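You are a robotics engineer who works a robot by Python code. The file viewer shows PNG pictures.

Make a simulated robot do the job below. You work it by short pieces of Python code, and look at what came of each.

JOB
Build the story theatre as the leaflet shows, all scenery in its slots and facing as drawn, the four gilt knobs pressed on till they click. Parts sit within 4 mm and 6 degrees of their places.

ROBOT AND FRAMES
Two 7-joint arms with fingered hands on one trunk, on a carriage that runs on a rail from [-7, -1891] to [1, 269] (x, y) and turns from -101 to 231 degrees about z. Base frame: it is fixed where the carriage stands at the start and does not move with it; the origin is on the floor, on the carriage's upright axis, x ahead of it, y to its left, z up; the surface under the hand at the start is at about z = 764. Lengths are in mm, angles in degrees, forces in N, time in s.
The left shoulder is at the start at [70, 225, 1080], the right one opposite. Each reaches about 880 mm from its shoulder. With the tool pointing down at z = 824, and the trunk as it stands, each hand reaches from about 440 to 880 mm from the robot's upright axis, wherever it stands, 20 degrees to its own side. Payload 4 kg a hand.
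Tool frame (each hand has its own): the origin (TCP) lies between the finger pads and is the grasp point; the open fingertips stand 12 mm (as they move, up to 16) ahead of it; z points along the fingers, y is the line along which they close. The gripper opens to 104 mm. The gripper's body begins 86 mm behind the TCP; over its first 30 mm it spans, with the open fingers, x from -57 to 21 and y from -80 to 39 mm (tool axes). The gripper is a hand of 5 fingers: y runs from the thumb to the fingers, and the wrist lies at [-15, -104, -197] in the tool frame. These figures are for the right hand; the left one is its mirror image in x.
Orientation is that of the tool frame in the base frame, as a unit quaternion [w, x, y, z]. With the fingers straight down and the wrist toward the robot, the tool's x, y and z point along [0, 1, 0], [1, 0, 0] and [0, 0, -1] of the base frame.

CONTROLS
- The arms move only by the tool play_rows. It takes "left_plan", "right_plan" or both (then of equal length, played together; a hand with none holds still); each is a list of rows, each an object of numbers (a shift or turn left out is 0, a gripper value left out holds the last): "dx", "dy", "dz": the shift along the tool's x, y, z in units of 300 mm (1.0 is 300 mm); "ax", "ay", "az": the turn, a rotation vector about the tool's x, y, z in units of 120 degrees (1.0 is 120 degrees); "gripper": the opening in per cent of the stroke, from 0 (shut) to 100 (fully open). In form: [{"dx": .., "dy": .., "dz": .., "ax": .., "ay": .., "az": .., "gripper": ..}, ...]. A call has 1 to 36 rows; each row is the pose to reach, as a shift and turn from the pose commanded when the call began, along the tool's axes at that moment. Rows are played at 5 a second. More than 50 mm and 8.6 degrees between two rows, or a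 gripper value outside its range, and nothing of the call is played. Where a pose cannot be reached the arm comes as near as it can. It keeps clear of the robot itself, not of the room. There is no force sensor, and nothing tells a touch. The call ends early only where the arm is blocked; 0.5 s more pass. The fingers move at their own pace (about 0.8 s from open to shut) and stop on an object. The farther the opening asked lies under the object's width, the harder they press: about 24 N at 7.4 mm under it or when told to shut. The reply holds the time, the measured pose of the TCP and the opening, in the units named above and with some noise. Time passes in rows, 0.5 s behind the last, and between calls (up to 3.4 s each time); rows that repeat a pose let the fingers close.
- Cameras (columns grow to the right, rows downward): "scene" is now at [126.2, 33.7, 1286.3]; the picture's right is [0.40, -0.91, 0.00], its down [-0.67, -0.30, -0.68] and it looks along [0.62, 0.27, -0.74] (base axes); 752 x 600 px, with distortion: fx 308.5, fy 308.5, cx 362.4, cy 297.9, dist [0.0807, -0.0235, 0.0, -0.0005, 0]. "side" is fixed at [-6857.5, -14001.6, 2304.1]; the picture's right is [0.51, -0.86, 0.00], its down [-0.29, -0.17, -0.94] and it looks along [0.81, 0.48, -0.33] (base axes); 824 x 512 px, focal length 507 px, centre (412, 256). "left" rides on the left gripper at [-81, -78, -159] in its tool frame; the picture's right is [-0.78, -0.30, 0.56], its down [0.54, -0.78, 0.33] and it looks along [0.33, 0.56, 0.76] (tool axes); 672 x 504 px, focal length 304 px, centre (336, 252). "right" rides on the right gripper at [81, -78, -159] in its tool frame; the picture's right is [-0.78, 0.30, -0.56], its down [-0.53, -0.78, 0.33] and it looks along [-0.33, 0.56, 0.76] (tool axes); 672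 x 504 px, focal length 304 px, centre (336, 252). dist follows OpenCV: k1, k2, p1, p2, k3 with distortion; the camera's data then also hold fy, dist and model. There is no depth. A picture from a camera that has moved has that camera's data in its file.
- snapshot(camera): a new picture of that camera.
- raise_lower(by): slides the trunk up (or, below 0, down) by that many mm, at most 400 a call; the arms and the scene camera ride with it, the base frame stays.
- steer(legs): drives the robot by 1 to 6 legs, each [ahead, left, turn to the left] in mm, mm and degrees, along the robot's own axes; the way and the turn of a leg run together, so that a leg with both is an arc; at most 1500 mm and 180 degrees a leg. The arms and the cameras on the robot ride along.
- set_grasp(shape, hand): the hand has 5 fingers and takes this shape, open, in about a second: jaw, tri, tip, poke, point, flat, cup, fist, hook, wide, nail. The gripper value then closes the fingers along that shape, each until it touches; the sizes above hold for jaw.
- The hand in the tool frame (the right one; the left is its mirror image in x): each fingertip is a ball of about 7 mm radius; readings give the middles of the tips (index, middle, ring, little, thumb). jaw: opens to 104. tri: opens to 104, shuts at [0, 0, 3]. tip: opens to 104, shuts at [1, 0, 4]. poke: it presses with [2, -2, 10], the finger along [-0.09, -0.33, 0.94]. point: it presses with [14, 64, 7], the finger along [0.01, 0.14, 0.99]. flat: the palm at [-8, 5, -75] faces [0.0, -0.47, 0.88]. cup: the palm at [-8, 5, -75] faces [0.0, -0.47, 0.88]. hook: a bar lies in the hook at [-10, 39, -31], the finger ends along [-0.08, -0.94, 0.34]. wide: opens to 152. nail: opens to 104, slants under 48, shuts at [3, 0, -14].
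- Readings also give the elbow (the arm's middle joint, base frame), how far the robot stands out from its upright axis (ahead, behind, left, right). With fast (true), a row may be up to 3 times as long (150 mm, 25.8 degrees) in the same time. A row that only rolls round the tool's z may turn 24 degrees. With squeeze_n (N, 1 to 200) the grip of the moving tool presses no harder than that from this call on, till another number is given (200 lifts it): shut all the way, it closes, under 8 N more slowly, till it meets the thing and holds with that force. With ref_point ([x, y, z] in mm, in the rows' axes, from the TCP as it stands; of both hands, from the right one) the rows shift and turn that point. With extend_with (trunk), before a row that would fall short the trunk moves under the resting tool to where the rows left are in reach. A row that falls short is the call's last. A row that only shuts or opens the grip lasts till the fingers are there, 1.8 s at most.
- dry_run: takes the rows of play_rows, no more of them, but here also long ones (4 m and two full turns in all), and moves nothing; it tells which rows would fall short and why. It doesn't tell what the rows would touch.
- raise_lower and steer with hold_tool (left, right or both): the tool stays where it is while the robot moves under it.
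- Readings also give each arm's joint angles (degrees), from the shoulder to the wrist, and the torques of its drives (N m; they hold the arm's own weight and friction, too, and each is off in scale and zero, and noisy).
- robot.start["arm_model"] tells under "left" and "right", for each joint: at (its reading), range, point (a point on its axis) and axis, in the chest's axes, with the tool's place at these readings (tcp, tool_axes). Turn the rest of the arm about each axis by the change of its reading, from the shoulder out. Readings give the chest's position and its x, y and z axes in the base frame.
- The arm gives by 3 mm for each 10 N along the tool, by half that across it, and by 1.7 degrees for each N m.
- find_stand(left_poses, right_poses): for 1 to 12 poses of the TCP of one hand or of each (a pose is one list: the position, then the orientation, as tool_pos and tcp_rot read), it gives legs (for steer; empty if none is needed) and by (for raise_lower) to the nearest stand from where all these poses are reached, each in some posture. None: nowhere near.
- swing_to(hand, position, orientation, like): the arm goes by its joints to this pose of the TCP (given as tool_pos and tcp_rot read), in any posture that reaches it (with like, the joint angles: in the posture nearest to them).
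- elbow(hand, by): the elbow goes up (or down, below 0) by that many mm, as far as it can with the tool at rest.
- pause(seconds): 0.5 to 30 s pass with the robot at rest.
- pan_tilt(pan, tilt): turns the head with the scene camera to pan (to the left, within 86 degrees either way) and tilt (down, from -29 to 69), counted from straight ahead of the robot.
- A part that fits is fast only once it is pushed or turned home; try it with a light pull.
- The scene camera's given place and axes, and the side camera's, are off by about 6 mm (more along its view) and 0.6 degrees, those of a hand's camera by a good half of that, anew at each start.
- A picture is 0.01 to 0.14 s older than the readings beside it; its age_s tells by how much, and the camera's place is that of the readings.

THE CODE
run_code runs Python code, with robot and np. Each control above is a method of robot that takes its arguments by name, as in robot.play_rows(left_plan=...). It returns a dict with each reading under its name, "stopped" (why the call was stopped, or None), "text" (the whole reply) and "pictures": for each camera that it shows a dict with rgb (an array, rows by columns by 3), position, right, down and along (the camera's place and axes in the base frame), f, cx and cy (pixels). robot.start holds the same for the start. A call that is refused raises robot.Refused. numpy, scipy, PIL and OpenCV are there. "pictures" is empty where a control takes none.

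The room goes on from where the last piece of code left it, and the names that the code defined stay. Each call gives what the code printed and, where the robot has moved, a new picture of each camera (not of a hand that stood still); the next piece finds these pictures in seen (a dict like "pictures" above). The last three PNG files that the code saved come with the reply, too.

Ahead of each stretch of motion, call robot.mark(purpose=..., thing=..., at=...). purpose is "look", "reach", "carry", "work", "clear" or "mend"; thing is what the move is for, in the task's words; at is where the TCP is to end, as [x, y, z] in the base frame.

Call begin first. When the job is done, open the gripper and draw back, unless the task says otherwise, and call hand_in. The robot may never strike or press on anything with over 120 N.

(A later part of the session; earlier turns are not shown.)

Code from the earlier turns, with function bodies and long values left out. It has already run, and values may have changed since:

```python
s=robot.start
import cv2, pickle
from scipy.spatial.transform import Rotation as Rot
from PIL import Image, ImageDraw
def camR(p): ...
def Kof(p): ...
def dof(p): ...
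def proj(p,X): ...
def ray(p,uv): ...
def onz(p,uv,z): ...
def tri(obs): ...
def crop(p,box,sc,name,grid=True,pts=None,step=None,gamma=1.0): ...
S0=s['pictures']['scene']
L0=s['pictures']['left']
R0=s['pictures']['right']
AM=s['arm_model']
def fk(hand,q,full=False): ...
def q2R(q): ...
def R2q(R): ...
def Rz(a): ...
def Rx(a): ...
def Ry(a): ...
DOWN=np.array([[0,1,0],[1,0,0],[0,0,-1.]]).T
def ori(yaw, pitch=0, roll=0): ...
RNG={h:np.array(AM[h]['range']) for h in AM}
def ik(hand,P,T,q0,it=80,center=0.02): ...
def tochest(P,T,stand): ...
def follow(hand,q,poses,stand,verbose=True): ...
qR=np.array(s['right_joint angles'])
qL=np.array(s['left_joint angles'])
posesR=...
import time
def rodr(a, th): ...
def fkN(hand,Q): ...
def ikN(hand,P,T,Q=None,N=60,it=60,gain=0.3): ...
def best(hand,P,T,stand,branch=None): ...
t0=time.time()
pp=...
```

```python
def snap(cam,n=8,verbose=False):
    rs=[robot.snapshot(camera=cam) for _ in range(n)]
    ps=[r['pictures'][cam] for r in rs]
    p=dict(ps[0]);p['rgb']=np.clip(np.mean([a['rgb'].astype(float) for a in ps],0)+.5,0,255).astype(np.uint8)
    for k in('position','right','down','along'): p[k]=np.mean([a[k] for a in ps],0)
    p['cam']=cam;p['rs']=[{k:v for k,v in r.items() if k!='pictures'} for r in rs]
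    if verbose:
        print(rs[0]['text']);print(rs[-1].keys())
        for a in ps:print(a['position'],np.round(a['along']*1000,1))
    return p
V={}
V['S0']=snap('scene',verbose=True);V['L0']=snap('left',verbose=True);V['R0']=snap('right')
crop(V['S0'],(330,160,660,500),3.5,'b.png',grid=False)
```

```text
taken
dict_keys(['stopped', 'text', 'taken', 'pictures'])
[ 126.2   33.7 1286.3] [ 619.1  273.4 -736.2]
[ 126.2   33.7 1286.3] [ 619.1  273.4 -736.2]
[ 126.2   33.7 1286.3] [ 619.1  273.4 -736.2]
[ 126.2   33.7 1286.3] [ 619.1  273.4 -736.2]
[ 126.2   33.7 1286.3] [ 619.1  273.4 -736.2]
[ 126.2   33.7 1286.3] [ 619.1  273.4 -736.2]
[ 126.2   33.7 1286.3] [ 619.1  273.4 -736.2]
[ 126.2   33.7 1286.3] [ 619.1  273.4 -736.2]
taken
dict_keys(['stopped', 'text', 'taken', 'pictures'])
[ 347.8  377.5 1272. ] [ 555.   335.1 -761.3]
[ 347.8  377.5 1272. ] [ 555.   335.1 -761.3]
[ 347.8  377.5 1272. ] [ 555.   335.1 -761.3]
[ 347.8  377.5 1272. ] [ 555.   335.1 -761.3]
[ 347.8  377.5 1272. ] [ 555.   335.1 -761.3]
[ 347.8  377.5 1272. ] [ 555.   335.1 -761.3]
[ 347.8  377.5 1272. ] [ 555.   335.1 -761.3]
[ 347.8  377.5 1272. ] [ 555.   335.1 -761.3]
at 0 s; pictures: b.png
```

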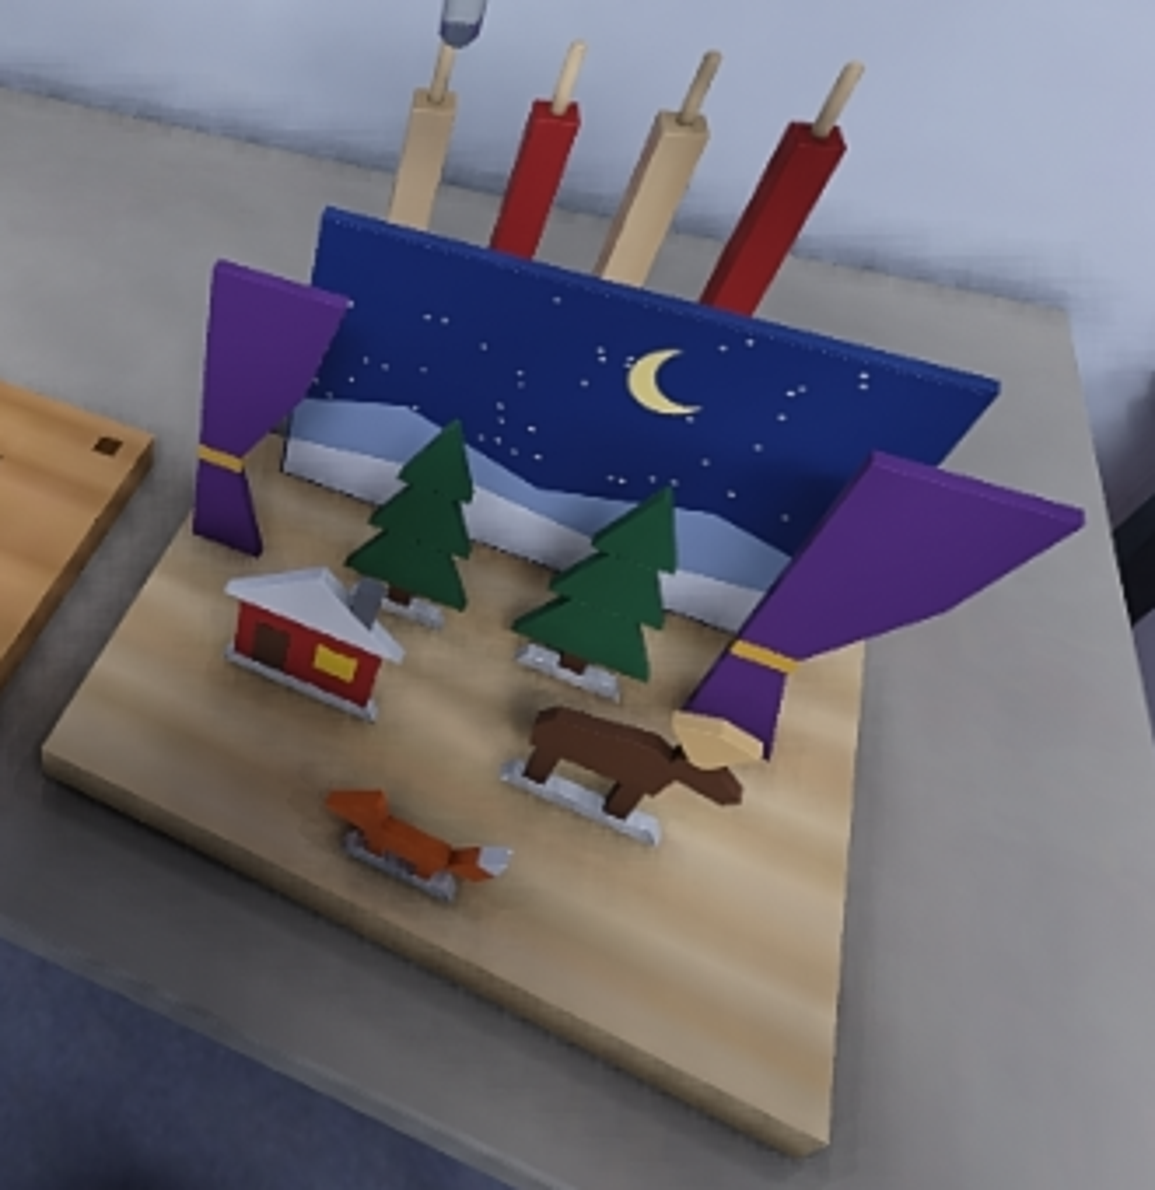

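```python
from scipy.optimize import minimize, least_squares
# hand camera mounts from the start readings
def mount(hand):
    p=s['pictures'][hand];T=q2R(s[hand+'_tcp_rot']);P=np.array(s[hand+'_tool_pos'])
    return T.T@(p['position']-P),T.T@camR(p)
MT={h:mount(h) for h in('left','right')};print(MT)
def vcam(hand,P,T):
    t,R=MT[hand];Rc=T@R
    return dict(position=np.array(P,float)+T@t,right=Rc[:,0],down=Rc[:,1],along=Rc[:,2],f=303.5,cx=336.,cy=252.)
polyL=np.array([(-200,305),(50,300),(70,275),(125,255),(215,190),(250,187),(330,225),(325,240),(290,260),(300,300),(325,345),(365,365),(390,405),(375,420),(335,405),(230,350),(215,400),(150,465),(140,704),(-200,704)],np.float32)
TR=np.array([791.5,553.2,1044.2]);BR=np.array([663.7,589.9,779.1]);TL=np.array([863.8,953.2,1044.6])
ex=TR-TL;ey=BR-TR;nrm=np.cross(ey,ex);nrm/=np.linalg.norm(nrm);print(nrm)
G=np.array([TL+a*ex+b*ey for a in np.linspace(0.03,.97,6) for b in np.linspace(.12,.97,5)])
tips=np.array(s['left_fingertips']+[[0,45,-90],[40,45,-90],[-81,-78,-159]])
def cost(x,show=False):
    P=x[:3]*100;T=ori(*(x[3:]*30));c=vcam('left',P,T);uv=proj(c,G)
    pen=sum(max(0,cv2.pointPolygonTest(polyL,(float(u),float(v)),True)+8)**2 for u,v in uv)
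    pen+=np.sum(np.maximum(0,8-uv)**2)+np.sum(np.maximum(0,uv-[664,496])**2)
    W=P+tips@T.T;cl=(W-TR)@nrm
    pen+=np.sum(np.maximum(0,70-cl)**2)+np.sum(np.maximum(0,880-W[:,2])**2)
    a=proj(c,G+ex/406)-uv;b=proj(c,G+ey/296)-uv
    sv=np.linalg.svd(np.stack([a,b],2),compute_uv=False)[:,1]
    if show:print(P,x[3:]*30,'res',sv.reshape(6,5),cl.min(),c['position'],uv.reshape(6,5,2)[[0,0,-1,-1],[0,-1,0,-1]])
    return pen*1e-3-np.mean(np.log(sv))+0.02*np.sum((x[3:]-[.5,1,0])**2)
for x0 in ([6,8,10,.5,1,0],[6,8.5,9.5,1,1.3,.5]):
    r=minimize(cost,np.array(x0,float),method='Powell',options=dict(maxfev=3000));print(r.fun);cost(r.x,True)
    for st in[(265,15,1180)]: print(follow('left',qL,[('look',r.x[:3]*100,ori(*(r.x[3:]*30)))],st)[1])
```

```text
{'left': (array([ -81.4,  -76.3, -159.8]), array([[-0.78,  0.53,  0.34],
       [-0.3 , -0.78,  0.56],
       [ 0.56,  0.33,  0.76]])), 'right': (array([  80.62,  -77.12, -157.18]), array([[-0.78, -0.54, -0.33],
       [ 0.3 , -0.78,  0.56],
       [-0.56,  0.33,  0.76]]))}
[-0.88  0.16  0.45]
0.3296697293838231
[ 553.75  879.96 1043.69] [ 7.53 16.9  -8.1 ] res [[0.61 0.59 0.56 0.52 0.48]
 [0.7  0.68 0.65 0.59 0.54]
 [0.79 0.76 0.72 0.66 0.6 ]
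 [0.87 0.83 0.78 0.72 0.66]
 [0.97 0.91 0.85 0.78 0.72]
 [1.08 1.01 0.93 0.86 0.79]] 218.2705397748226 [ 440.1   806.34 1183.87] [[302.06 171.24]
 [361.38 315.19]
 [642.96   7.6 ]
 [664.61 255.92]]
look           err   0.0  0.0 margin   6.9 [-59. 119.  44.  73. 132. -26. -18.] elbow [  89.  822. 1259.]
[('look', np.float64(0.013858339541623247), np.float64(0.0025493722876794305), np.float64(6.91698215914235))]
0.3911456309825135
[475.54 798.67 943.29] [ 31.79  22.14 -23.66] res [[0.5  0.49 0.48 0.46 0.44]
 [0.58 0.57 0.56 0.55 0.52]
 [0.68 0.68 0.67 0.66 0.62]
 [0.8  0.79 0.77 0.75 0.71]
 [0.94 0.91 0.88 0.84 0.79]
 [1.11 1.06 1.01 0.95 0.88]] 242.0666023514144 [ 363.62  717.04 1080.38] [[317.23  94.4 ]
 [321.38 249.84]
 [664.18   6.78]
 [603.69 279.36]]
look           err   0.0  0.0 margin  35.8 [  7.  60.  -5. 108.  42. -41.  47.] elbow [ -28.  795. 1013.]
[('look', np.float64(0.0004197309829598114), np.float64(4.2048521579413246e-05), np.float64(35.7613687666165))]
at 0 s; pictures: none, as the robot has not moved
```

```python
Gall=G.copy()
G=np.array([TL+a*ex+b*ey for a in np.linspace(0.3,.97,6) for b in np.linspace(.12,.97,5)])
for x0 in ([6,8,10,.5,1,0],[6.3,8,9.8,0,.6,-.3],[6.3,8,9.8,1.5,.6,.5]):
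    r=minimize(cost,np.array(x0,float),method='Nelder-Mead',options=dict(maxfev=4000,adaptive=True));r=minimize(cost,r.x,method='Nelder-Mead',options=dict(maxfev=4000,adaptive=True));print(r.fun);cost(r.x,True)
    for st in[(265,15,1180)]: follow('left',qL,[('look',r.x[:3]*100,ori(*(r.x[3:]*30)))],st)
G=Gall
for x0 in ([6,8,10,.5,1,0],[6.3,8,9.8,1.5,.6,.5]):
    r=minimize(cost,np.array(x0,float),method='Nelder-Mead',options=dict(maxfev=4000,adaptive=True));r=minimize(cost,r.x,method='Nelder-Mead',options=dict(maxfev=4000,adaptive=True));print(r.fun);cost(r.x,True)
    for st in[(265,15,1180)]: follow('left',qL,[('look',r.x[:3]*100,ori(*(r.x[3:]*30)))],st)
```

```text
-0.007968487021355317
[681.58 856.42 966.41] [-15.72  29.65 -12.42] res [[0.97 0.98 0.99 1.   1.  ]
 [0.99 1.   1.01 1.02 1.03]
 [1.01 1.02 1.03 1.04 1.05]
 [1.03 1.04 1.05 1.06 1.06]
 [1.05 1.06 1.07 1.07 1.08]
 [1.07 1.07 1.08 1.09 1.09]] 69.41833934016478 [ 522.88  854.2  1079.52] [[288.49 196.74]
 [403.38 423.05]
 [539.39  48.45]
 [664.94 290.8 ]]
look           err 311.9 28.3 margin   0.0 [-66. 130.  73.  43. 164. -45. -77.] elbow [ 154.  795. 1270.]
-0.06405826744579408
[652.22 862.51 905.27] [  7.35  24.07 -29.06] res [[1.03 1.01 1.   0.98 0.93]
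 [1.08 1.06 1.04 1.01 0.97]
 [1.13 1.11 1.08 1.05 1.  ]
 [1.18 1.15 1.12 1.08 1.04]
 [1.23 1.2  1.16 1.12 1.07]
 [1.28 1.24 1.2  1.16 1.11]] 69.94031858996733 [ 509.8   850.65 1037.78] [[320.88  92.74]
 [352.22 350.82]
 [664.14   7.57]
 [664.09 323.93]]
look           err 352.9 36.3 margin   0.0 [-66. 118.  73.  64. 164. -24. -66.] elbow [  94.  824. 1247.]
-0.027578428228078277
[665.04 867.31 928.33] [-10.48  29.74 -15.88] res [[0.96 0.98 0.99 1.   1.  ]
 [0.99 1.   1.02 1.03 1.03]
 [1.02 1.03 1.04 1.05 1.05]
 [1.05 1.06 1.07 1.07 1.07]
 [1.08 1.09 1.09 1.1  1.1 ]
 [1.1  1.11 1.12 1.12 1.12]] 69.41098102755247 [ 507.78  861.24 1043.28] [[286.78 148.6 ]
 [385.   383.24]
 [555.82   7.66]
 [664.65 268.37]]
look           err 339.4 33.2 margin   0.0 [-66. 124.  74.  52. 164. -38. -79.] elbow [ 123.  812. 1259.]
0.23772972280169458
[702.04 983.37 981.09] [-22.15  24.04 -18.45] res [[1.   0.97 0.93 0.89 0.86]
 [0.95 0.92 0.89 0.85 0.82]
 [0.9  0.87 0.85 0.82 0.79]
 [0.86 0.83 0.81 0.78 0.75]
 [0.81 0.79 0.77 0.75 0.72]
 [0.77 0.75 0.73 0.71 0.69]] 69.97707978904846 [ 560.54 1012.22 1111.97] [[286.28 196.59]
 [396.27 409.89]
 [586.68  32.28]
 [665.52 233.96]]
look           err 411.2 37.4 margin   0.0 [-66. 141.  92.   2. 161. -87. -81.] elbow [ 204.  756. 1294.]
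0.14134304412454887
[614.28 956.11 902.12] [  2.18  21.36 -31.82] res [[0.93 0.91 0.88 0.86 0.82]
 [0.95 0.92 0.89 0.86 0.83]
 [0.96 0.93 0.9  0.86 0.83]
 [0.97 0.93 0.9  0.87 0.83]
 [0.97 0.94 0.9  0.87 0.84]
 [0.98 0.94 0.91 0.87 0.84]] 110.97046107516633 [ 477.65  966.02 1040.75] [[283.74  83.49]
 [315.51 311.67]
 [664.67   7.64]
 [658.02 259.99]]
look           err 380.2 34.7 margin   0.0 [-66. 123.  76.  34. 164. -56. -66.] elbow [ 116.  815. 1257.]
at 0 s; pictures: none, as the robot has not moved
```

```python
for st in [(265,15,1180),(265,15,1080)]:
  for P,o in [((652,862,905),(7.4,24,-29)),((614,956,902),(2,21,-32)),((665,867,928),(-10,30,-16))]:
    for b in(1,-1): print(st,P,b,best('left',P,ori(*o),st,b))
G=np.array([TL+a*ex+b*ey for a in np.linspace(0.3,.97,6) for b in np.linspace(.12,.97,5)])
def cost2(x,yaw): return cost(np.r_[x[:3],yaw/30,x[3:]])
for yaw in (20,35,50):
    r=minimize(cost2,np.array([6.2,8.6,9.2,.7,-1]),args=(yaw,),method='Nelder-Mead',options=dict(maxfev=3000,adaptive=True));r=minimize(cost2,r.x,args=(yaw,),method='Nelder-Mead',options=dict(maxfev=3000,adaptive=True))
    x=np.r_[r.x[:3],yaw/30,r.x[3:]];cost(x,True)
    print(best('left',x[:3]*100,ori(*(x[3:]*30)),(265,15,1180),-1));follow('left',qL,[('look',x[:3]*100,ori(*(x[3:]*30)))],(265,15,1180))
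```

```text
(265, 15, 1180) (652, 862, 905) 1 None
(265, 15, 1180) (652, 862, 905) -1 None
(265, 15, 1180) (614, 956, 902) 1 None
(265, 15, 1180) (614, 956, 902) -1 None
(265, 15, 1180) (665, 867, 928) 1 None
(265, 15, 1180) (665, 867, 928) -1 None
(265, 15, 1080) (652, 862, 905) 1 (array([ 90.87,  17.53, 120.65,  26.99, 131.26,  70.11, 113.06]), np.float64(24.99434250272565), array([ 286.84,  697.93, 1074.62]))
(265, 15, 1080) (652, 862, 905) -1 (array([ 79.44,  16.04,  74.84,  27.  ,  -3.06, -75.26, -55.9 ]), np.float64(25.00121148979515), array([ 286.37,  691.23, 1026.23]))
(265, 15, 1080) (614, 956, 902) 1 None
(265, 15, 1080) (614, 956, 902) -1 None
(265, 15, 1080) (665, 867, 928) 1 None
(265, 15, 1080) (665, 867, 928) -1 None
[619.82 809.1  924.6 ] [ 20.    28.78 -23.15] res [[0.78 0.79 0.79 0.77 0.73]
 [0.88 0.89 0.91 0.88 0.82]
 [0.99 1.01 1.02 0.99 0.92]
 [1.11 1.12 1.12 1.08 1.02]
 [1.25 1.25 1.23 1.19 1.13]
 [1.41 1.4  1.37 1.32 1.25]] 108.37295345310108 [ 480.14  745.47 1044.7 ] [[320.69 123.79]
 [343.54 345.81]
 [664.2   10.72]
 [664.25 362.91]]
(array([ 59.73,  57.13, -69.17,  73.37,  77.06, -11.32,  20.61]), np.float64(70.62830097290261), array([ 108.54,  812.18, 1085.14]))
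look           err 238.4 24.0 margin   0.0 [-66. 123.  56.  77. -59.  -9. 172.] elbow [ 115.  817. 1250.]
[614.52 754.76 915.82] [ 35.    35.77 -22.92] res [[0.58 0.59 0.6  0.59 0.57]
 [0.69 0.72 0.74 0.73 0.69]
 [0.84 0.89 0.93 0.91 0.84]
 [1.02 1.08 1.14 1.11 1.01]
 [1.24 1.31 1.35 1.31 1.21]
 [1.53 1.59 1.61 1.57 1.47]] 111.50638149228666 [ 485.46  648.83 1016.35] [[331.34 135.31]
 [334.64 341.84]
 [664.76   7.82]
 [648.09 418.28]]
(array([ 45.9 ,  53.15, -58.58,  90.86,  -7.36, -33.66,  97.29]), np.float64(53.13598446800522), array([  99.47,  795.69, 1036.05]))
look           err  62.8  5.2 margin   0.0 [-66. 142.  23.  92. -19. -48. 172.] elbow [ 206.  762. 1275.]
[610.94 705.2  910.38] [ 50.    29.54 -30.77] res [[0.52 0.51 0.5  0.48 0.45]
 [0.63 0.63 0.62 0.59 0.54]
 [0.79 0.79 0.78 0.73 0.66]
 [0.99 1.01 1.02 0.94 0.81]
 [1.25 1.27 1.27 1.16 0.99]
 [1.61 1.59 1.54 1.39 1.21]] 108.86927710396562 [ 502.52  594.35 1028.45] [[340.47 110.59]
 [311.17 305.07]
 [664.86  47.47]
 [537.32 429.77]]
(array([ 42.62,  46.17, -55.26,  97.13,  -8.08, -52.94, 103.04]), np.float64(46.86895480299033), array([ 118.62,  771.9 , 1005.68]))
look           err  64.3  5.6 margin   0.0 [-66. 147.  25.  98.   0. -58. 172.] elbow [ 226.  743. 1281.]
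at 0 s; pictures: none, as the robot has not moved
```

```python
LOG=[]
def rec(r,show=True):
    global last
    last=r;LOG.append({k:v for k,v in r.items() if k!='pictures'})
    if show: print(r['text'])
    return r
robot.mark(purpose='reach',thing='stage and leaflet',at=[578,500,1087])
r=rec(robot.steer(legs=[[34,262,15]]))
```

```text
time_s: 2.5
left_tool_pos: [293.7, 817.0, 1113.2]
left_tcp_rot: [0.001, 0.611, 0.792, 0.0]
left_opening: 103.7
left_shape: jaw
left_fingertips: [[-6.0, 57.7, 3.0], [10.8, 58.8, 4.1], [27.6, 60.2, 0.3], [43.3, 57.0, -19.1], [0.1, -59.2, 1.9]]
left_joint angles: [10.2, 94.0, 30.0, 107.8, 94.3, -91.9, 19.8]
left_joint torques: [6.35, 15.02, 5.62, -0.85, -0.33, 0.59, 0.08]
left_elbow: [-64.2, 832.8, 1115.6]
right_tool_pos: [580.6, 498.3, 1086.1]
right_tcp_rot: [0.001, 0.611, 0.792, 0.0]
right_opening: 103.7
right_shape: jaw
right_fingertips: [[6.0, 58.1, 3.7], [-11.6, 58.8, 3.7], [-28.2, 58.7, 0.1], [-42.6, 57.0, -19.5], [0.2, -58.8, 0.8]]
right_joint angles: [108.2, 2.3, -80.0, 68.6, -110.8, 91.3, -115.5]
right_joint torques: [18.14, 1.38, 5.75, -0.21, -0.71, -0.37, 0.0]
right_elbow: [437.8, 154.3, 1191.3]
trunk travel left (down, up): [-575.0, 365.0]
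robot x, y, heading: [0.6, 263.1, 14.8]
stands out: [696.0, 735.0, 627.0, 2328.0]
chest position: [1.5, 263.8, 1080.3]
chest axes: [[0.9671, 0.2544, 0.0], [-0.2544, 0.9671, 0.0004], [0.0001, -0.0004, 1.0]]
head pan, tilt: [23.8, 47.4]
at 2 s; pictures: scene, right, left, side
```

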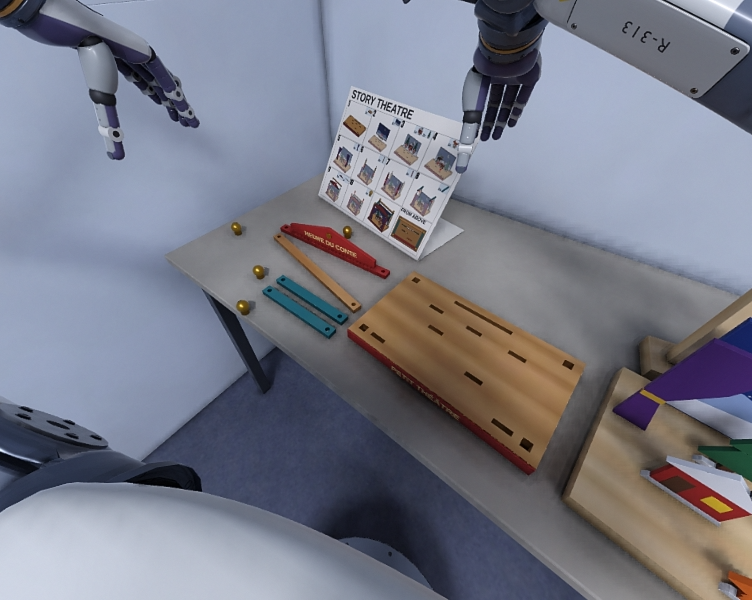

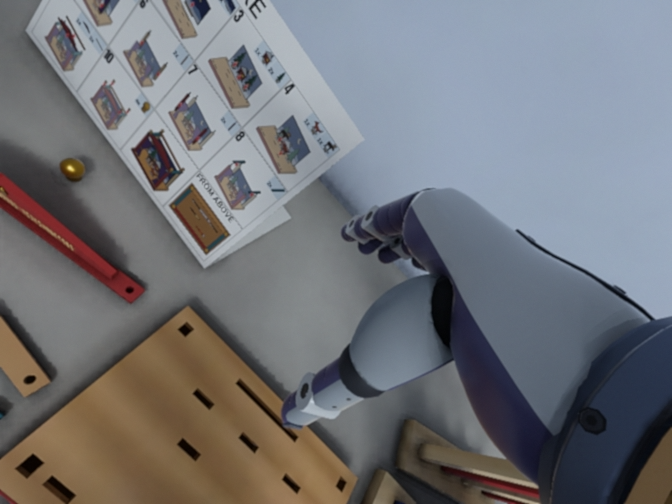

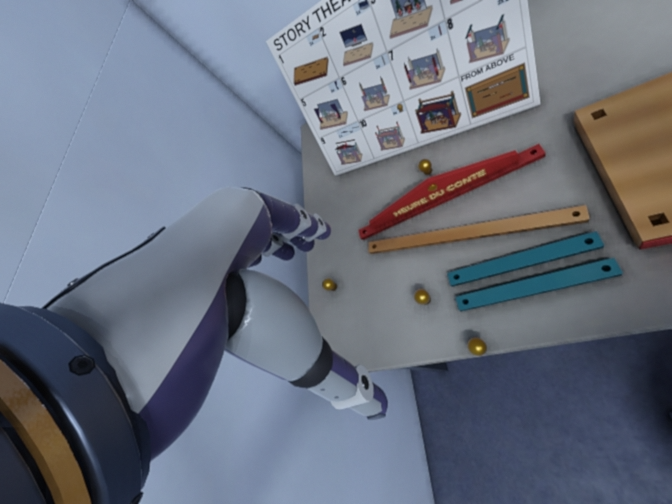

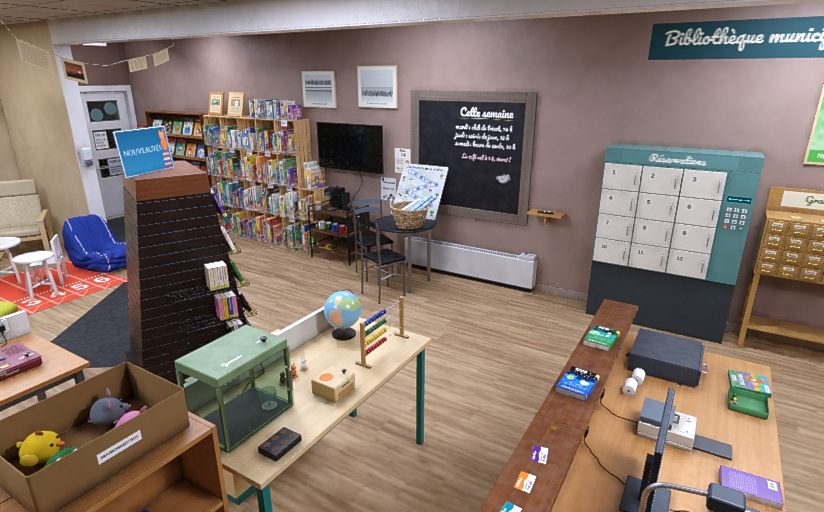

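```python
V['S1']=snap('scene');V['L1']=snap('left',12);V['R1']=snap('right',12)
def rectify(p,O,U,W,size,sc):
    w,h=size;a,b=np.meshgrid((np.arange(int(w*sc))+.5)/sc,(np.arange(int(h*sc))+.5)/sc)
    X=np.array(O)+a[...,None]*np.array(U)+b[...,None]*np.array(W)
    Xc=(X.reshape(-1,3)-p['position'])@camR(p);x=Xc[:,0]/Xc[:,2];y=Xc[:,1]/Xc[:,2]
    k1,k2,p1,p2,k3=dof(p);r2=x*x+y*y;f=1+k1*r2+k2*r2*r2
    xd=x*f+2*p1*x*y+p2*(r2+2*x*x);yd=y*f+p1*(r2+2*y*y)+2*p2*x*y
    u=(p['f']*xd+p['cx']).reshape(a.shape).astype(np.float32);v=(p['f']*yd+p['cy']).reshape(a.shape).astype(np.float32)
    return cv2.remap(p['rgb'],u,v,cv2.INTER_CUBIC)
def sharp(a,sg=3,k=1.0):
    a=a.astype(np.float32);return np.clip(a+k*(a-cv2.GaussianBlur(a,(0,0),sg)),0,255).astype(np.uint8)
U=ex/np.linalg.norm(ex);W=ey/np.linalg.norm(ey)
Image.fromarray(sharp(rectify(V['R1'],TL-15*U-15*W,U,W,(440,330),3.5),5)).save('a.png')
Image.fromarray(sharp(rectify(V['L1'],TL-15*U-15*W,U,W,(440,330),3.5),5)).save('b.png')
```

```text
at 2 s; pictures: a.png, b.png
```

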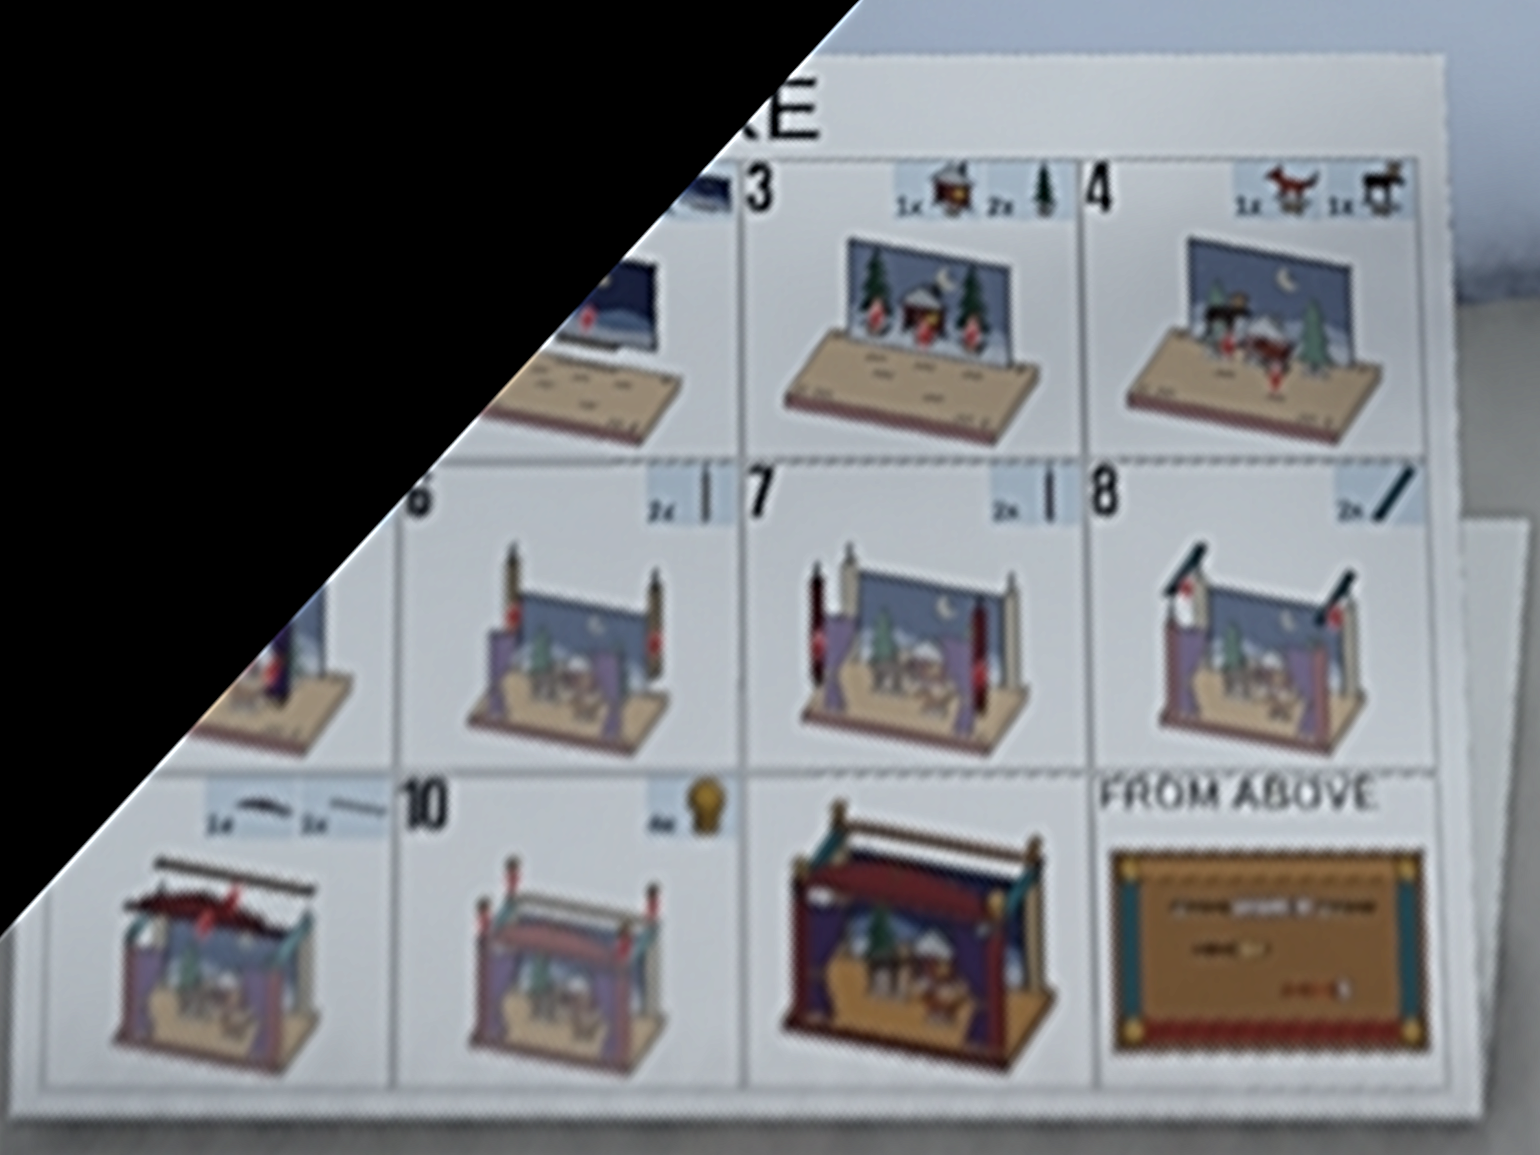

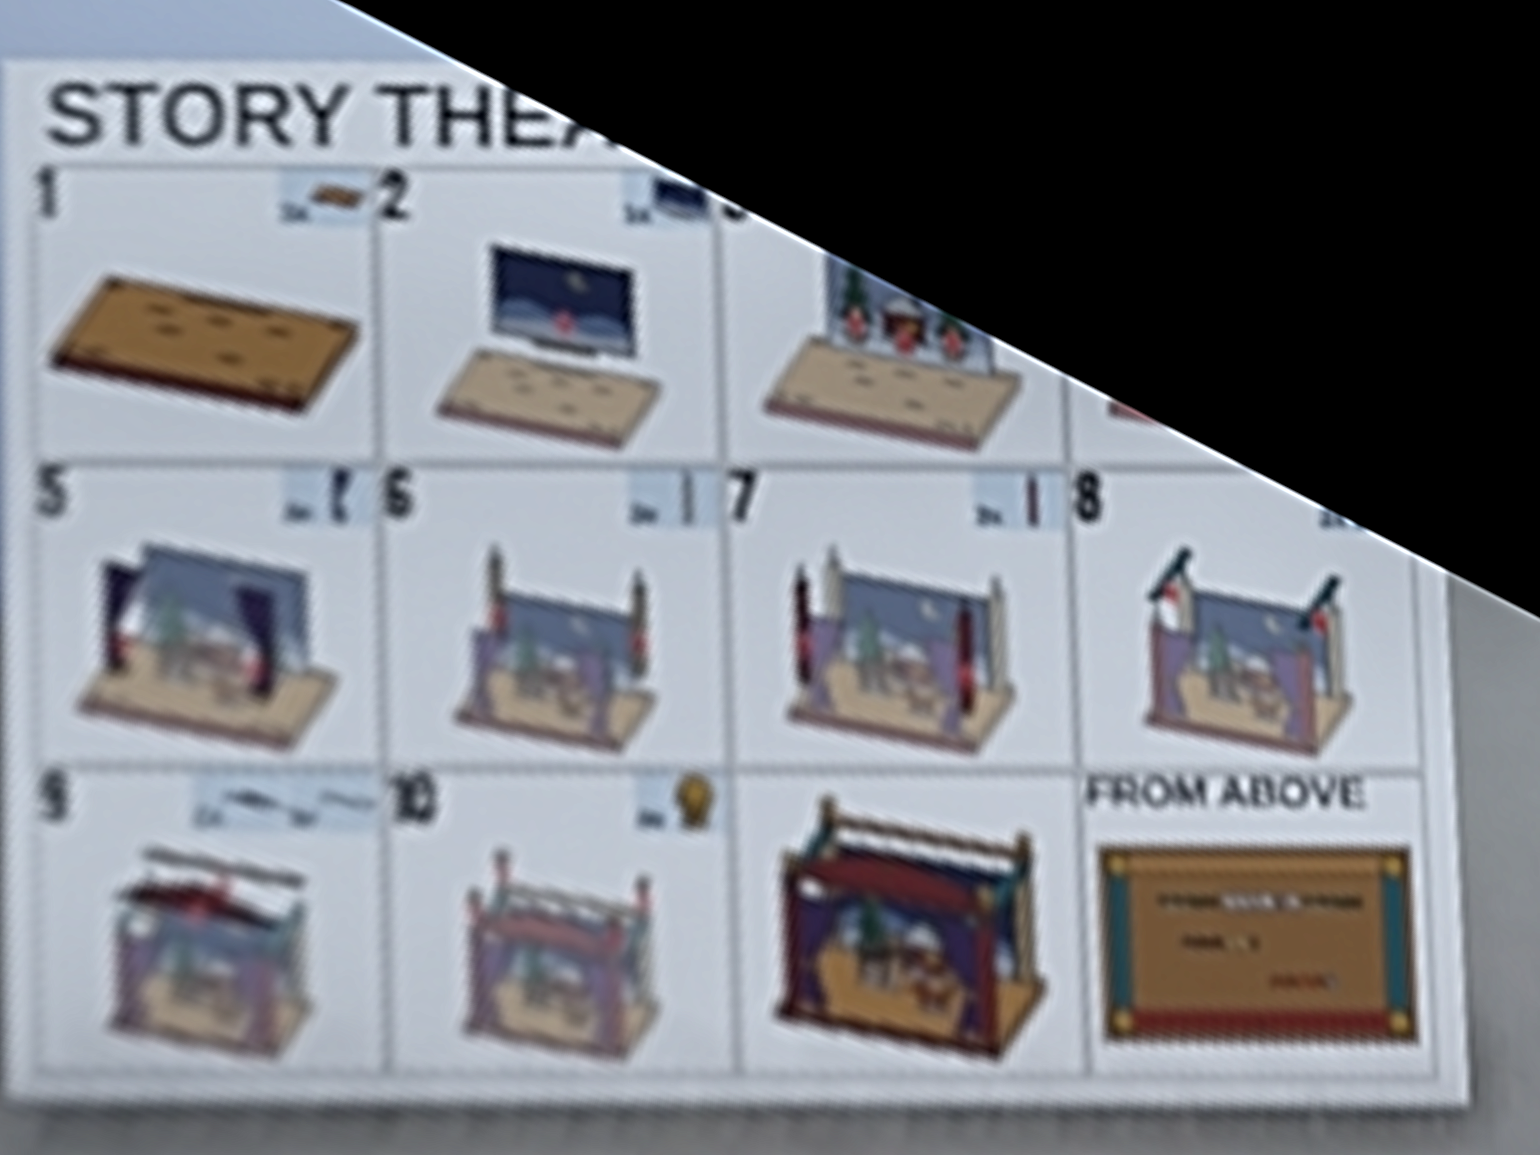

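```python
def top(p,z,x0,x1,y0,y1,sc):
    # picture: up = +x, left = +y
    return rectify(p,(x1,y1,z),(0,-1,0),(-1,0,0),(y1-y0,x1-x0),sc)
def axes_on(a,x1,y1,sc,step=20):
    im=Image.fromarray(a);d=ImageDraw.Draw(im);H,Wd=a.shape[:2]
    for y in range(int(y1//step*step),int(y1-Wd/sc),-step):
        X=(y1-y)*sc;d.line([X,0,X,8],fill=(255,255,0));d.text((X-8,9),str(y),fill=(255,255,0))
    for x in range(int(x1//step*step),int(x1-H/sc),-step):
        Y=(x1-x)*sc;d.line([0,Y,8,Y],fill=(255,255,0));d.text((10,Y-5),str(x),fill=(255,255,0))
    return np.array(im)
ims=[axes_on(top(V[k],800,350,630,180,620,1.8),630,620,1.8,40) for k in('S0','S1','L0','L1','R0','R1')]
Image.fromarray(np.vstack([np.hstack(ims[i:i+2]) for i in(0,2,4)])).save('a.png')
crop(V['S1'],(335,260,600,480),5.5,'b.png')
```

```text
at 2 s; pictures: a.png, b.png
```

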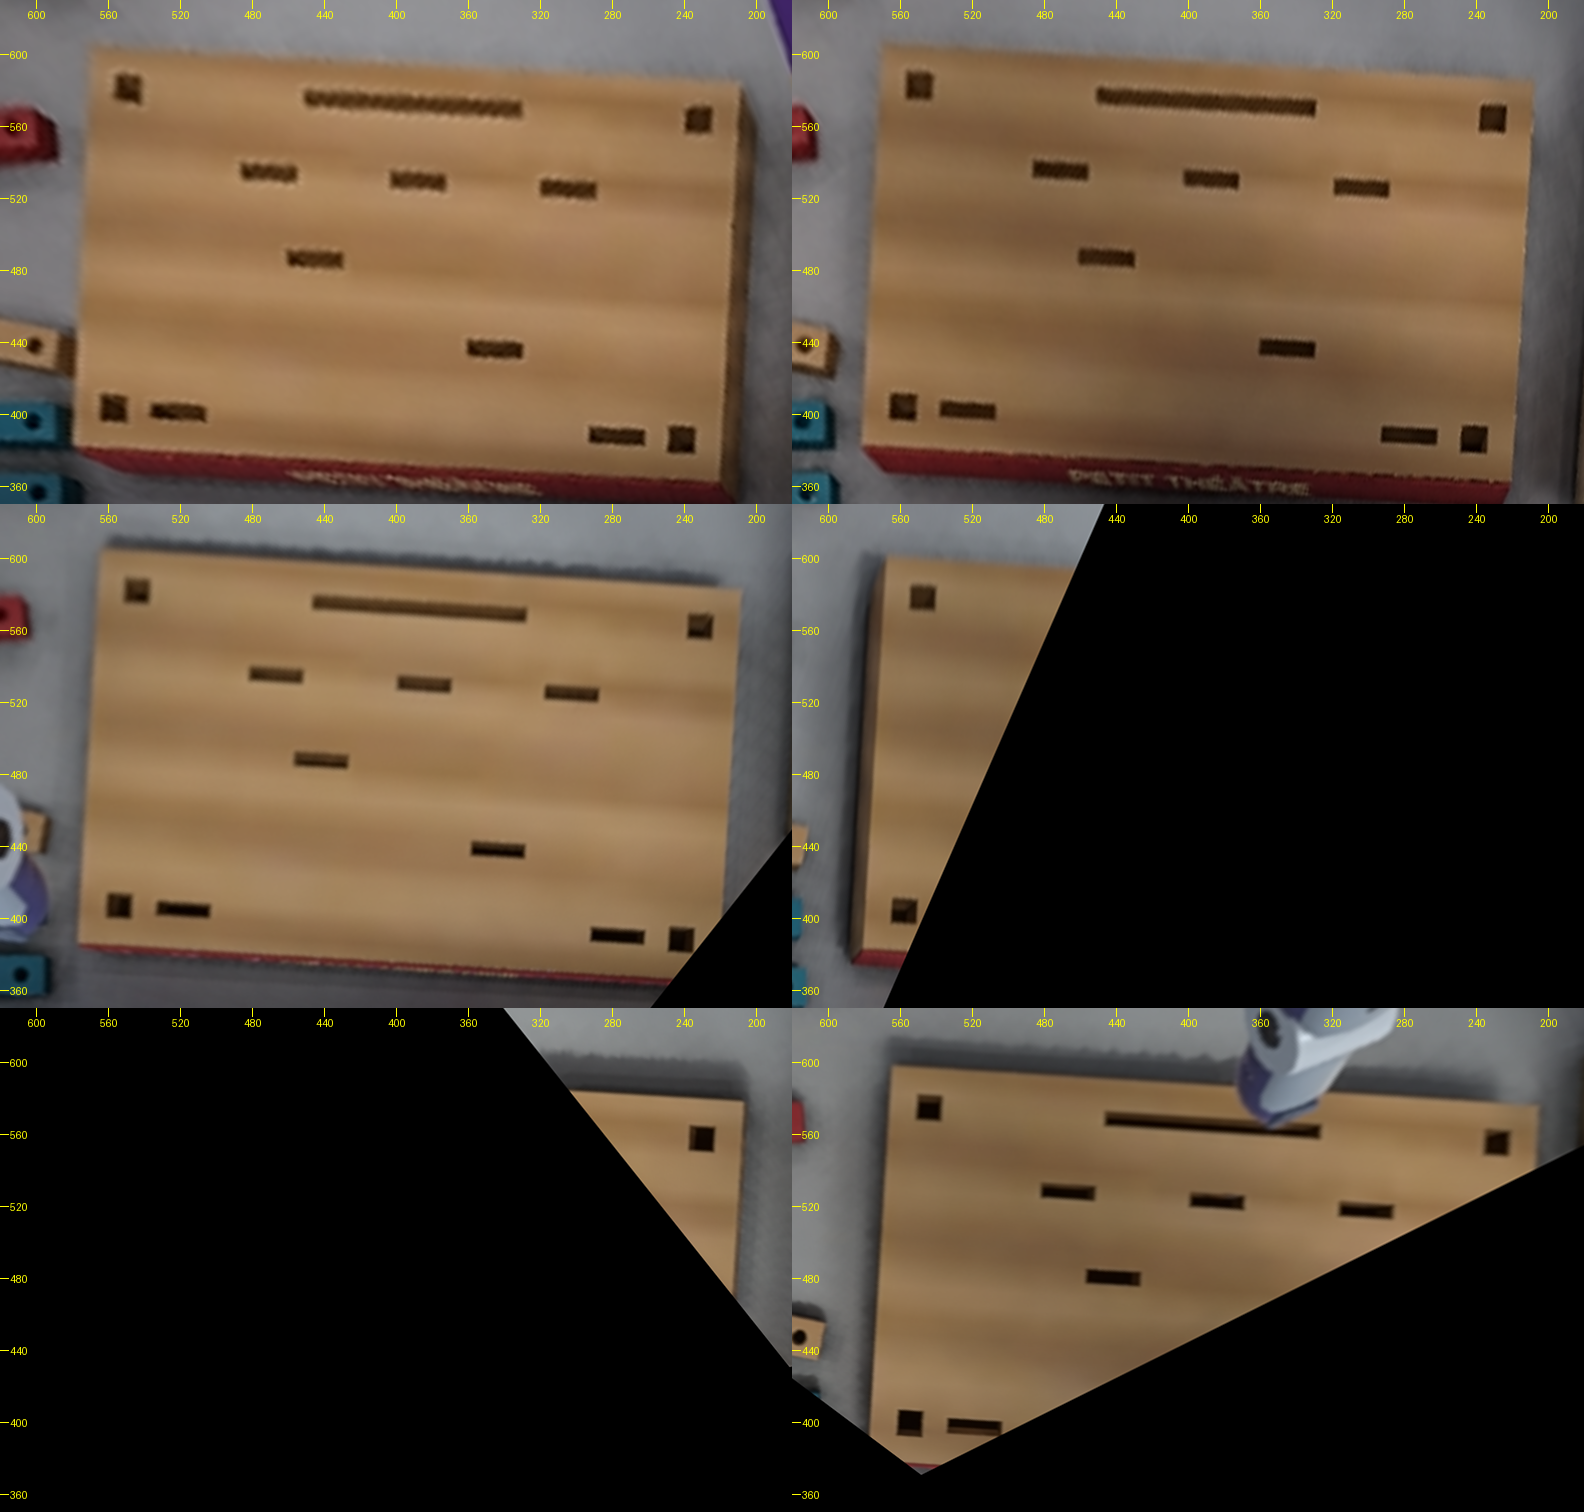

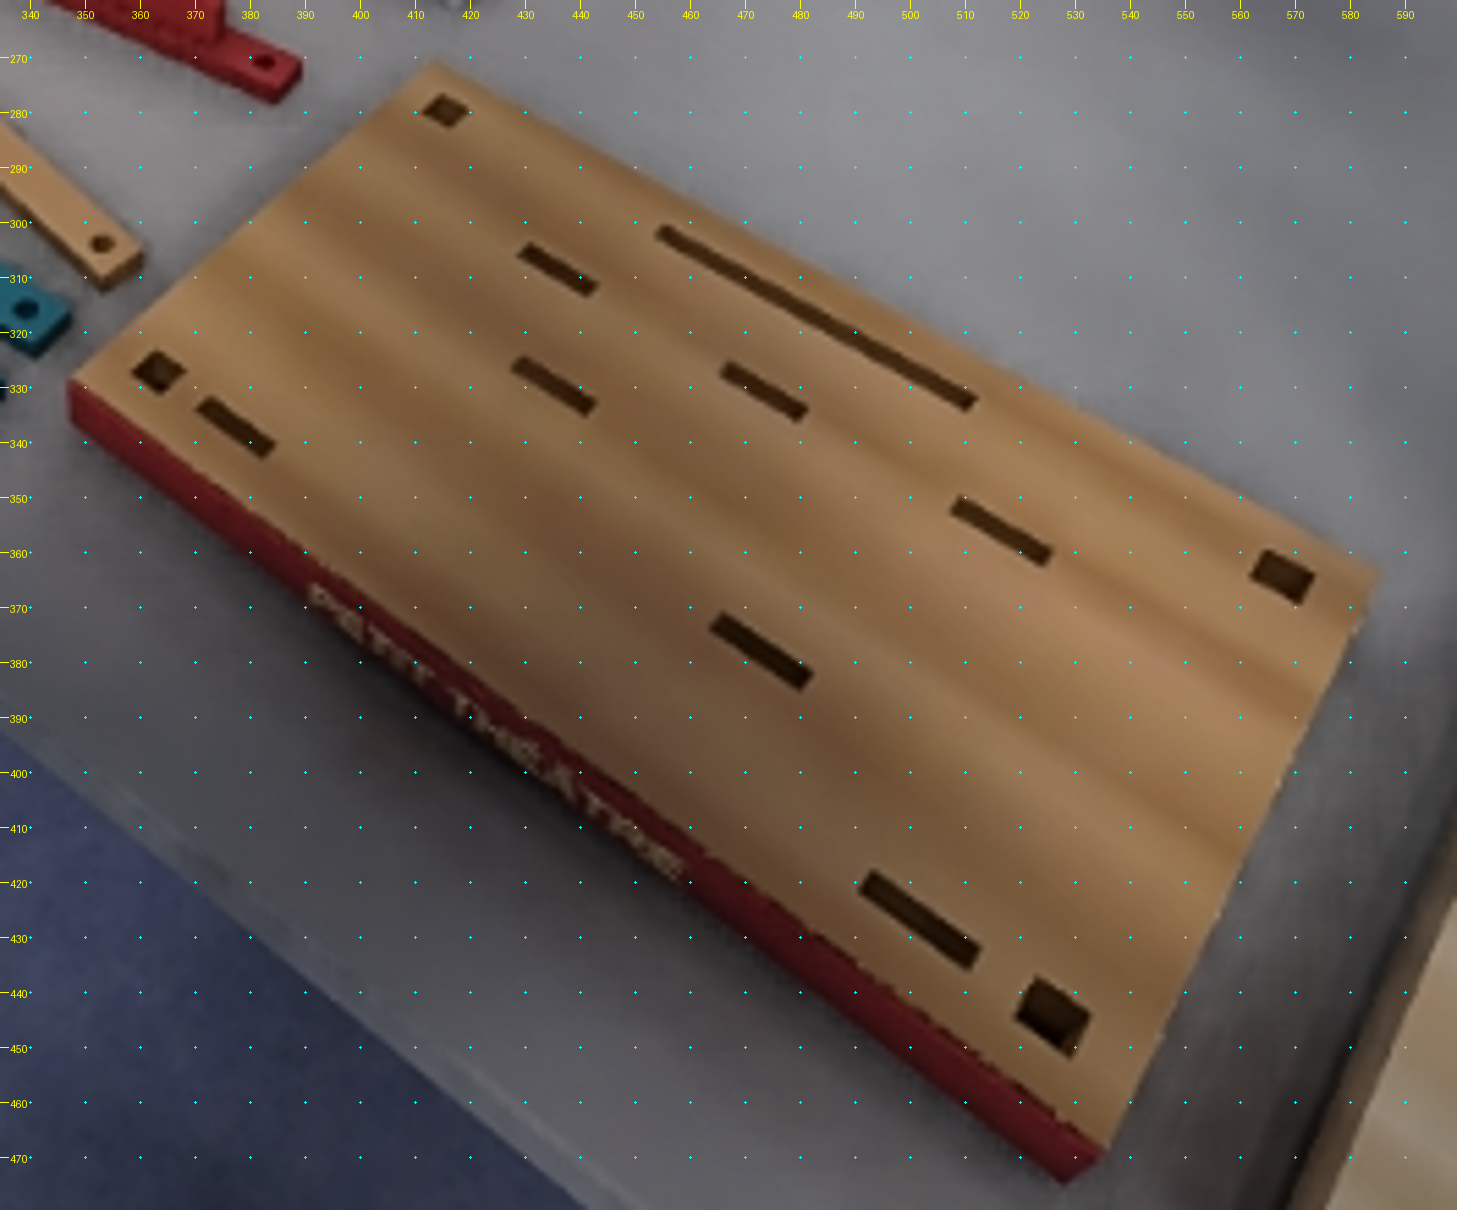

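```python
for t in '01':
    S_,L_,R_=V['S'+t],V['L'+t],V['R'+t];Rs=camR(S_)
    print(Rs.T@(L_['position']-S_['position']),Rs.T@(R_['position']-S_['position']),np.degrees(Rot.from_matrix(Rs.T@camR(L_)).as_rotvec()),np.degrees(Rot.from_matrix(Rs.T@camR(R_)).as_rotvec()))
for rr,t in((s,'0'),(LOG[-1],'1')):
  for h,c in(('left','L'),('right','R')):
    T=q2R(rr[h+'_tcp_rot']);print(h,T.T@(V[c+t]['position']-rr[h+'_tool_pos']))
print(LOG[-1]['right_tcp_rot'],LOG[-1]['right_tool_pos'])
SL={'BL':(87.5,160,14,14),'BR':(87.5,-160,14,14),'FL':(-87.5,160,14,14),'FR':(-87.5,-160,14,14),'back':(87.5,0,8,120),'treeL':(44,83,8,30),'house':(44,0,8,30),'treeR':(44,-83,8,30),'moose':(-2,55,8,30),'fox':(-47,-48,8,30),'curtL':(-87.5,124,8,30),'curtR':(-87.5,-124,8,30)}
def rectfit(p,C,yaw,dx,dy,sc=4,mg=7):
    u=Rz(yaw)@[1,0,0];v=Rz(yaw)@[0,1,0];C=np.array(C,float)
    for it in range(3):
        O=C-u*(dx/2+mg)-v*(dy/2+mg)
        uv=proj(p,[O,O+u*(dx+2*mg),O+v*(dy+2*mg),O+u*(dx+2*mg)+v*(dy+2*mg)])
        H,Wd=p['rgb'].shape[:2]
        if (C-p['position'])@p['along']<20 or uv.min()<-3 or uv[:,0].max()>Wd+3 or uv[:,1].max()>H+3:return None
        a=rectify(p,O,u,v,(dx+2*mg,dy+2*mg),sc).astype(float)[...,0]
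        if it==0:
            k=cv2.blur(a,(int(dx*sc),int(dy*sc)));m0=int(dy*sc/2);m1=int(dx*sc/2);k=k[m0:-m0,m1:-m1];j,i=np.unravel_index(k.argmin(),k.shape)
            C=O+u*(i+m1)/sc+v*(j+m0)/sc;continue
        res=[]
        for ax,(d,e) in enumerate(((dx,dy),(dy,dx))):
            b=a if ax==0 else a.T
            pr=b[int((mg+2.5)*sc):int((mg+e-2.5)*sc)].mean(0);g=np.diff(pr);x=(np.arange(len(g))+1)/sc
            ed=[]
            for sg,x0 in((-1,mg),(1,mg+d)):
                w=np.maximum(sg*g,0)*(np.abs(x-x0)<3.5);w=np.maximum(w-0.3*w.max(),0);ed.append((w*x).sum()/max(w.sum(),1e-9))
            res.append(ed)
        C=O+u*np.mean(res[0])+v*np.mean(res[1])
    return C,res[0][1]-res[0][0],res[1][1]-res[1][0]
OBS=[]  # (view, name, uv, sigma)
st0=np.array([484,390,800.]);sy=-3.2
for k in ['S0','S1','L0','L1','R0','R1']:
    off={'R1':[-6,-2,0],'R0':[-4,0,0]}.get(k,[0,0,0])
    for n,(a,b,dx,dy) in SL.items():
        r_=rectfit(V[k],st0+off+Rz(sy)@[a,b,0],sy,dx,dy)
        if r_ is None or (k=='R1' and n in('back','curtL')):continue
        print(k,n,Rz(sy).T@(r_[0]-st0),round(r_[1],1),round(r_[2],1));OBS.append((k,'st_'+n,proj(V[k],r_[0])[0],0.2))
```

```text
[-225.01 -241.78  241.71] [  54.25 -288.96  322.69] [-4.44 -3.25 53.71] [-19.28  29.93 -16.11]
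[-224.49 -241.54  240.88] [  54.43 -288.51  321.57] [-4.47 -3.24 53.71] [-19.32  30.11 -16.12]
left [ -81.4  -76.3 -159.8]
right [  80.62  -77.12 -157.18]
left [ -83.17  -76.25 -159.46]
right [  78.91  -78.49 -159.12]
[0.001, 0.611, 0.792, 0.0] [580.6, 498.3, 1086.1]
S0 BL [ 88.02 163.82   0.  ] 14.6 14.3
S0 BR [  88.04 -153.47    0.  ] 14.5 14.4
S0 FL [-89.9  162.06   0.  ] 14.8 14.3
S0 FR [ -89.82 -154.07    0.  ] 14.8 14.7
S0 back [87.92  5.4   0.  ] 8.6 121.1
S0 treeL [45.31 83.11  0.  ] 8.5 31.1
S0 house [45.45  0.1   0.  ] 8.7 30.8
S0 treeR [ 45.52 -83.31   0.  ] 8.9 31.2
S0 moose [-1.25 54.91  0.  ] 8.7 30.6
S0 fox [-45.52 -47.67   0.  ] 8.9 30.6
S0 curtL [-90.01 126.01   0.  ] 8.7 30.3
S0 curtR [ -89.94 -117.98    0.  ] 8.7 30.8
S1 BL [ 89.4  164.41   0.  ] 15.0 14.7
S1 BR [  88.95 -154.66    0.  ] 14.8 14.6
S1 FL [-89.3  163.53   0.  ] 14.6 14.8
S1 FR [ -89.51 -154.21    0.  ] 14.9 14.9
S1 back [89.09  4.98  0.  ] 8.7 122.1
S1 treeL [46.53 83.41  0.  ] 8.8 30.9
S1 house [46.4  -0.32  0.  ] 8.7 30.7
S1 treeR [ 46.26 -84.06   0.  ] 8.7 30.7
S1 moose [-0.32 55.36  0.  ] 8.6 31.5
S1 fox [-44.95 -47.76   0.  ] 8.8 30.9
S1 curtL [-89.35 127.49   0.  ] 8.6 31.0
S1 curtR [ -89.57 -118.15    0.  ] 8.8 31.2
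L0 BL [ 89.05 158.95   0.  ] 12.9 13.6
L0 BR [  86.85 -154.47    0.  ] 13.5 13.7
L0 FL [-86.28 159.27   0.  ] 13.2 13.4
L0 back [87.81  1.83  0.  ] 7.8 119.2
L0 treeL [46.55 79.2   0.  ] 7.5 29.6
L0 house [46.04 -3.18  0.  ] 7.9 29.6
L0 treeR [ 45.47 -85.23   0.  ] 7.7 29.9
L0 moose [ 0.74 51.69  0.  ] 7.7 29.9
L0 fox [-43.46 -49.23   0.  ] 7.3 29.5
L0 curtL [-86.49 123.5    0.  ] 7.0 29.3
L0 curtR [ -87.52 -118.28    0.  ] 7.3 29.5
L1 BL [ 85.04 162.3    0.  ] 13.4 14.0
R0 BR [  82.1  -155.57    0.  ] 13.5 13.6
R1 BL [ 82.   158.53   0.  ] 13.7 13.2
R1 BR [  79.86 -157.48    0.  ] 13.2 13.1
R1 FL [-93.83 159.47   0.  ] 14.2 13.4
R1 treeL [39.18 78.85  0.  ] 7.0 29.7
R1 house [38.62 -4.03  0.  ] 6.9 29.6
R1 treeR [ 38.21 -86.99   0.  ] 7.2 29.4
R1 moose [-6.74 51.14  0.  ] 7.6 29.8
at 2 s; pictures: none, as the robot has not moved
```

```python
OBS=[o for o in OBS]
ims=[axes_on(top(V[k],785,260,700,570,1110,1.45),700,1110,1.45,40) for k in('S0','S1','L1','R1')]
Image.fromarray(np.vstack([np.hstack(ims[i:i+2]) for i in(0,2)])).save('a.png')
crop(V['L1'],(310,130,672,370),4.2,'b.png')
crop(V['S1'],(550,280,752,600),4.2,'c.png')
```

```text
at 2 s; pictures: a.png, b.png, c.png
```

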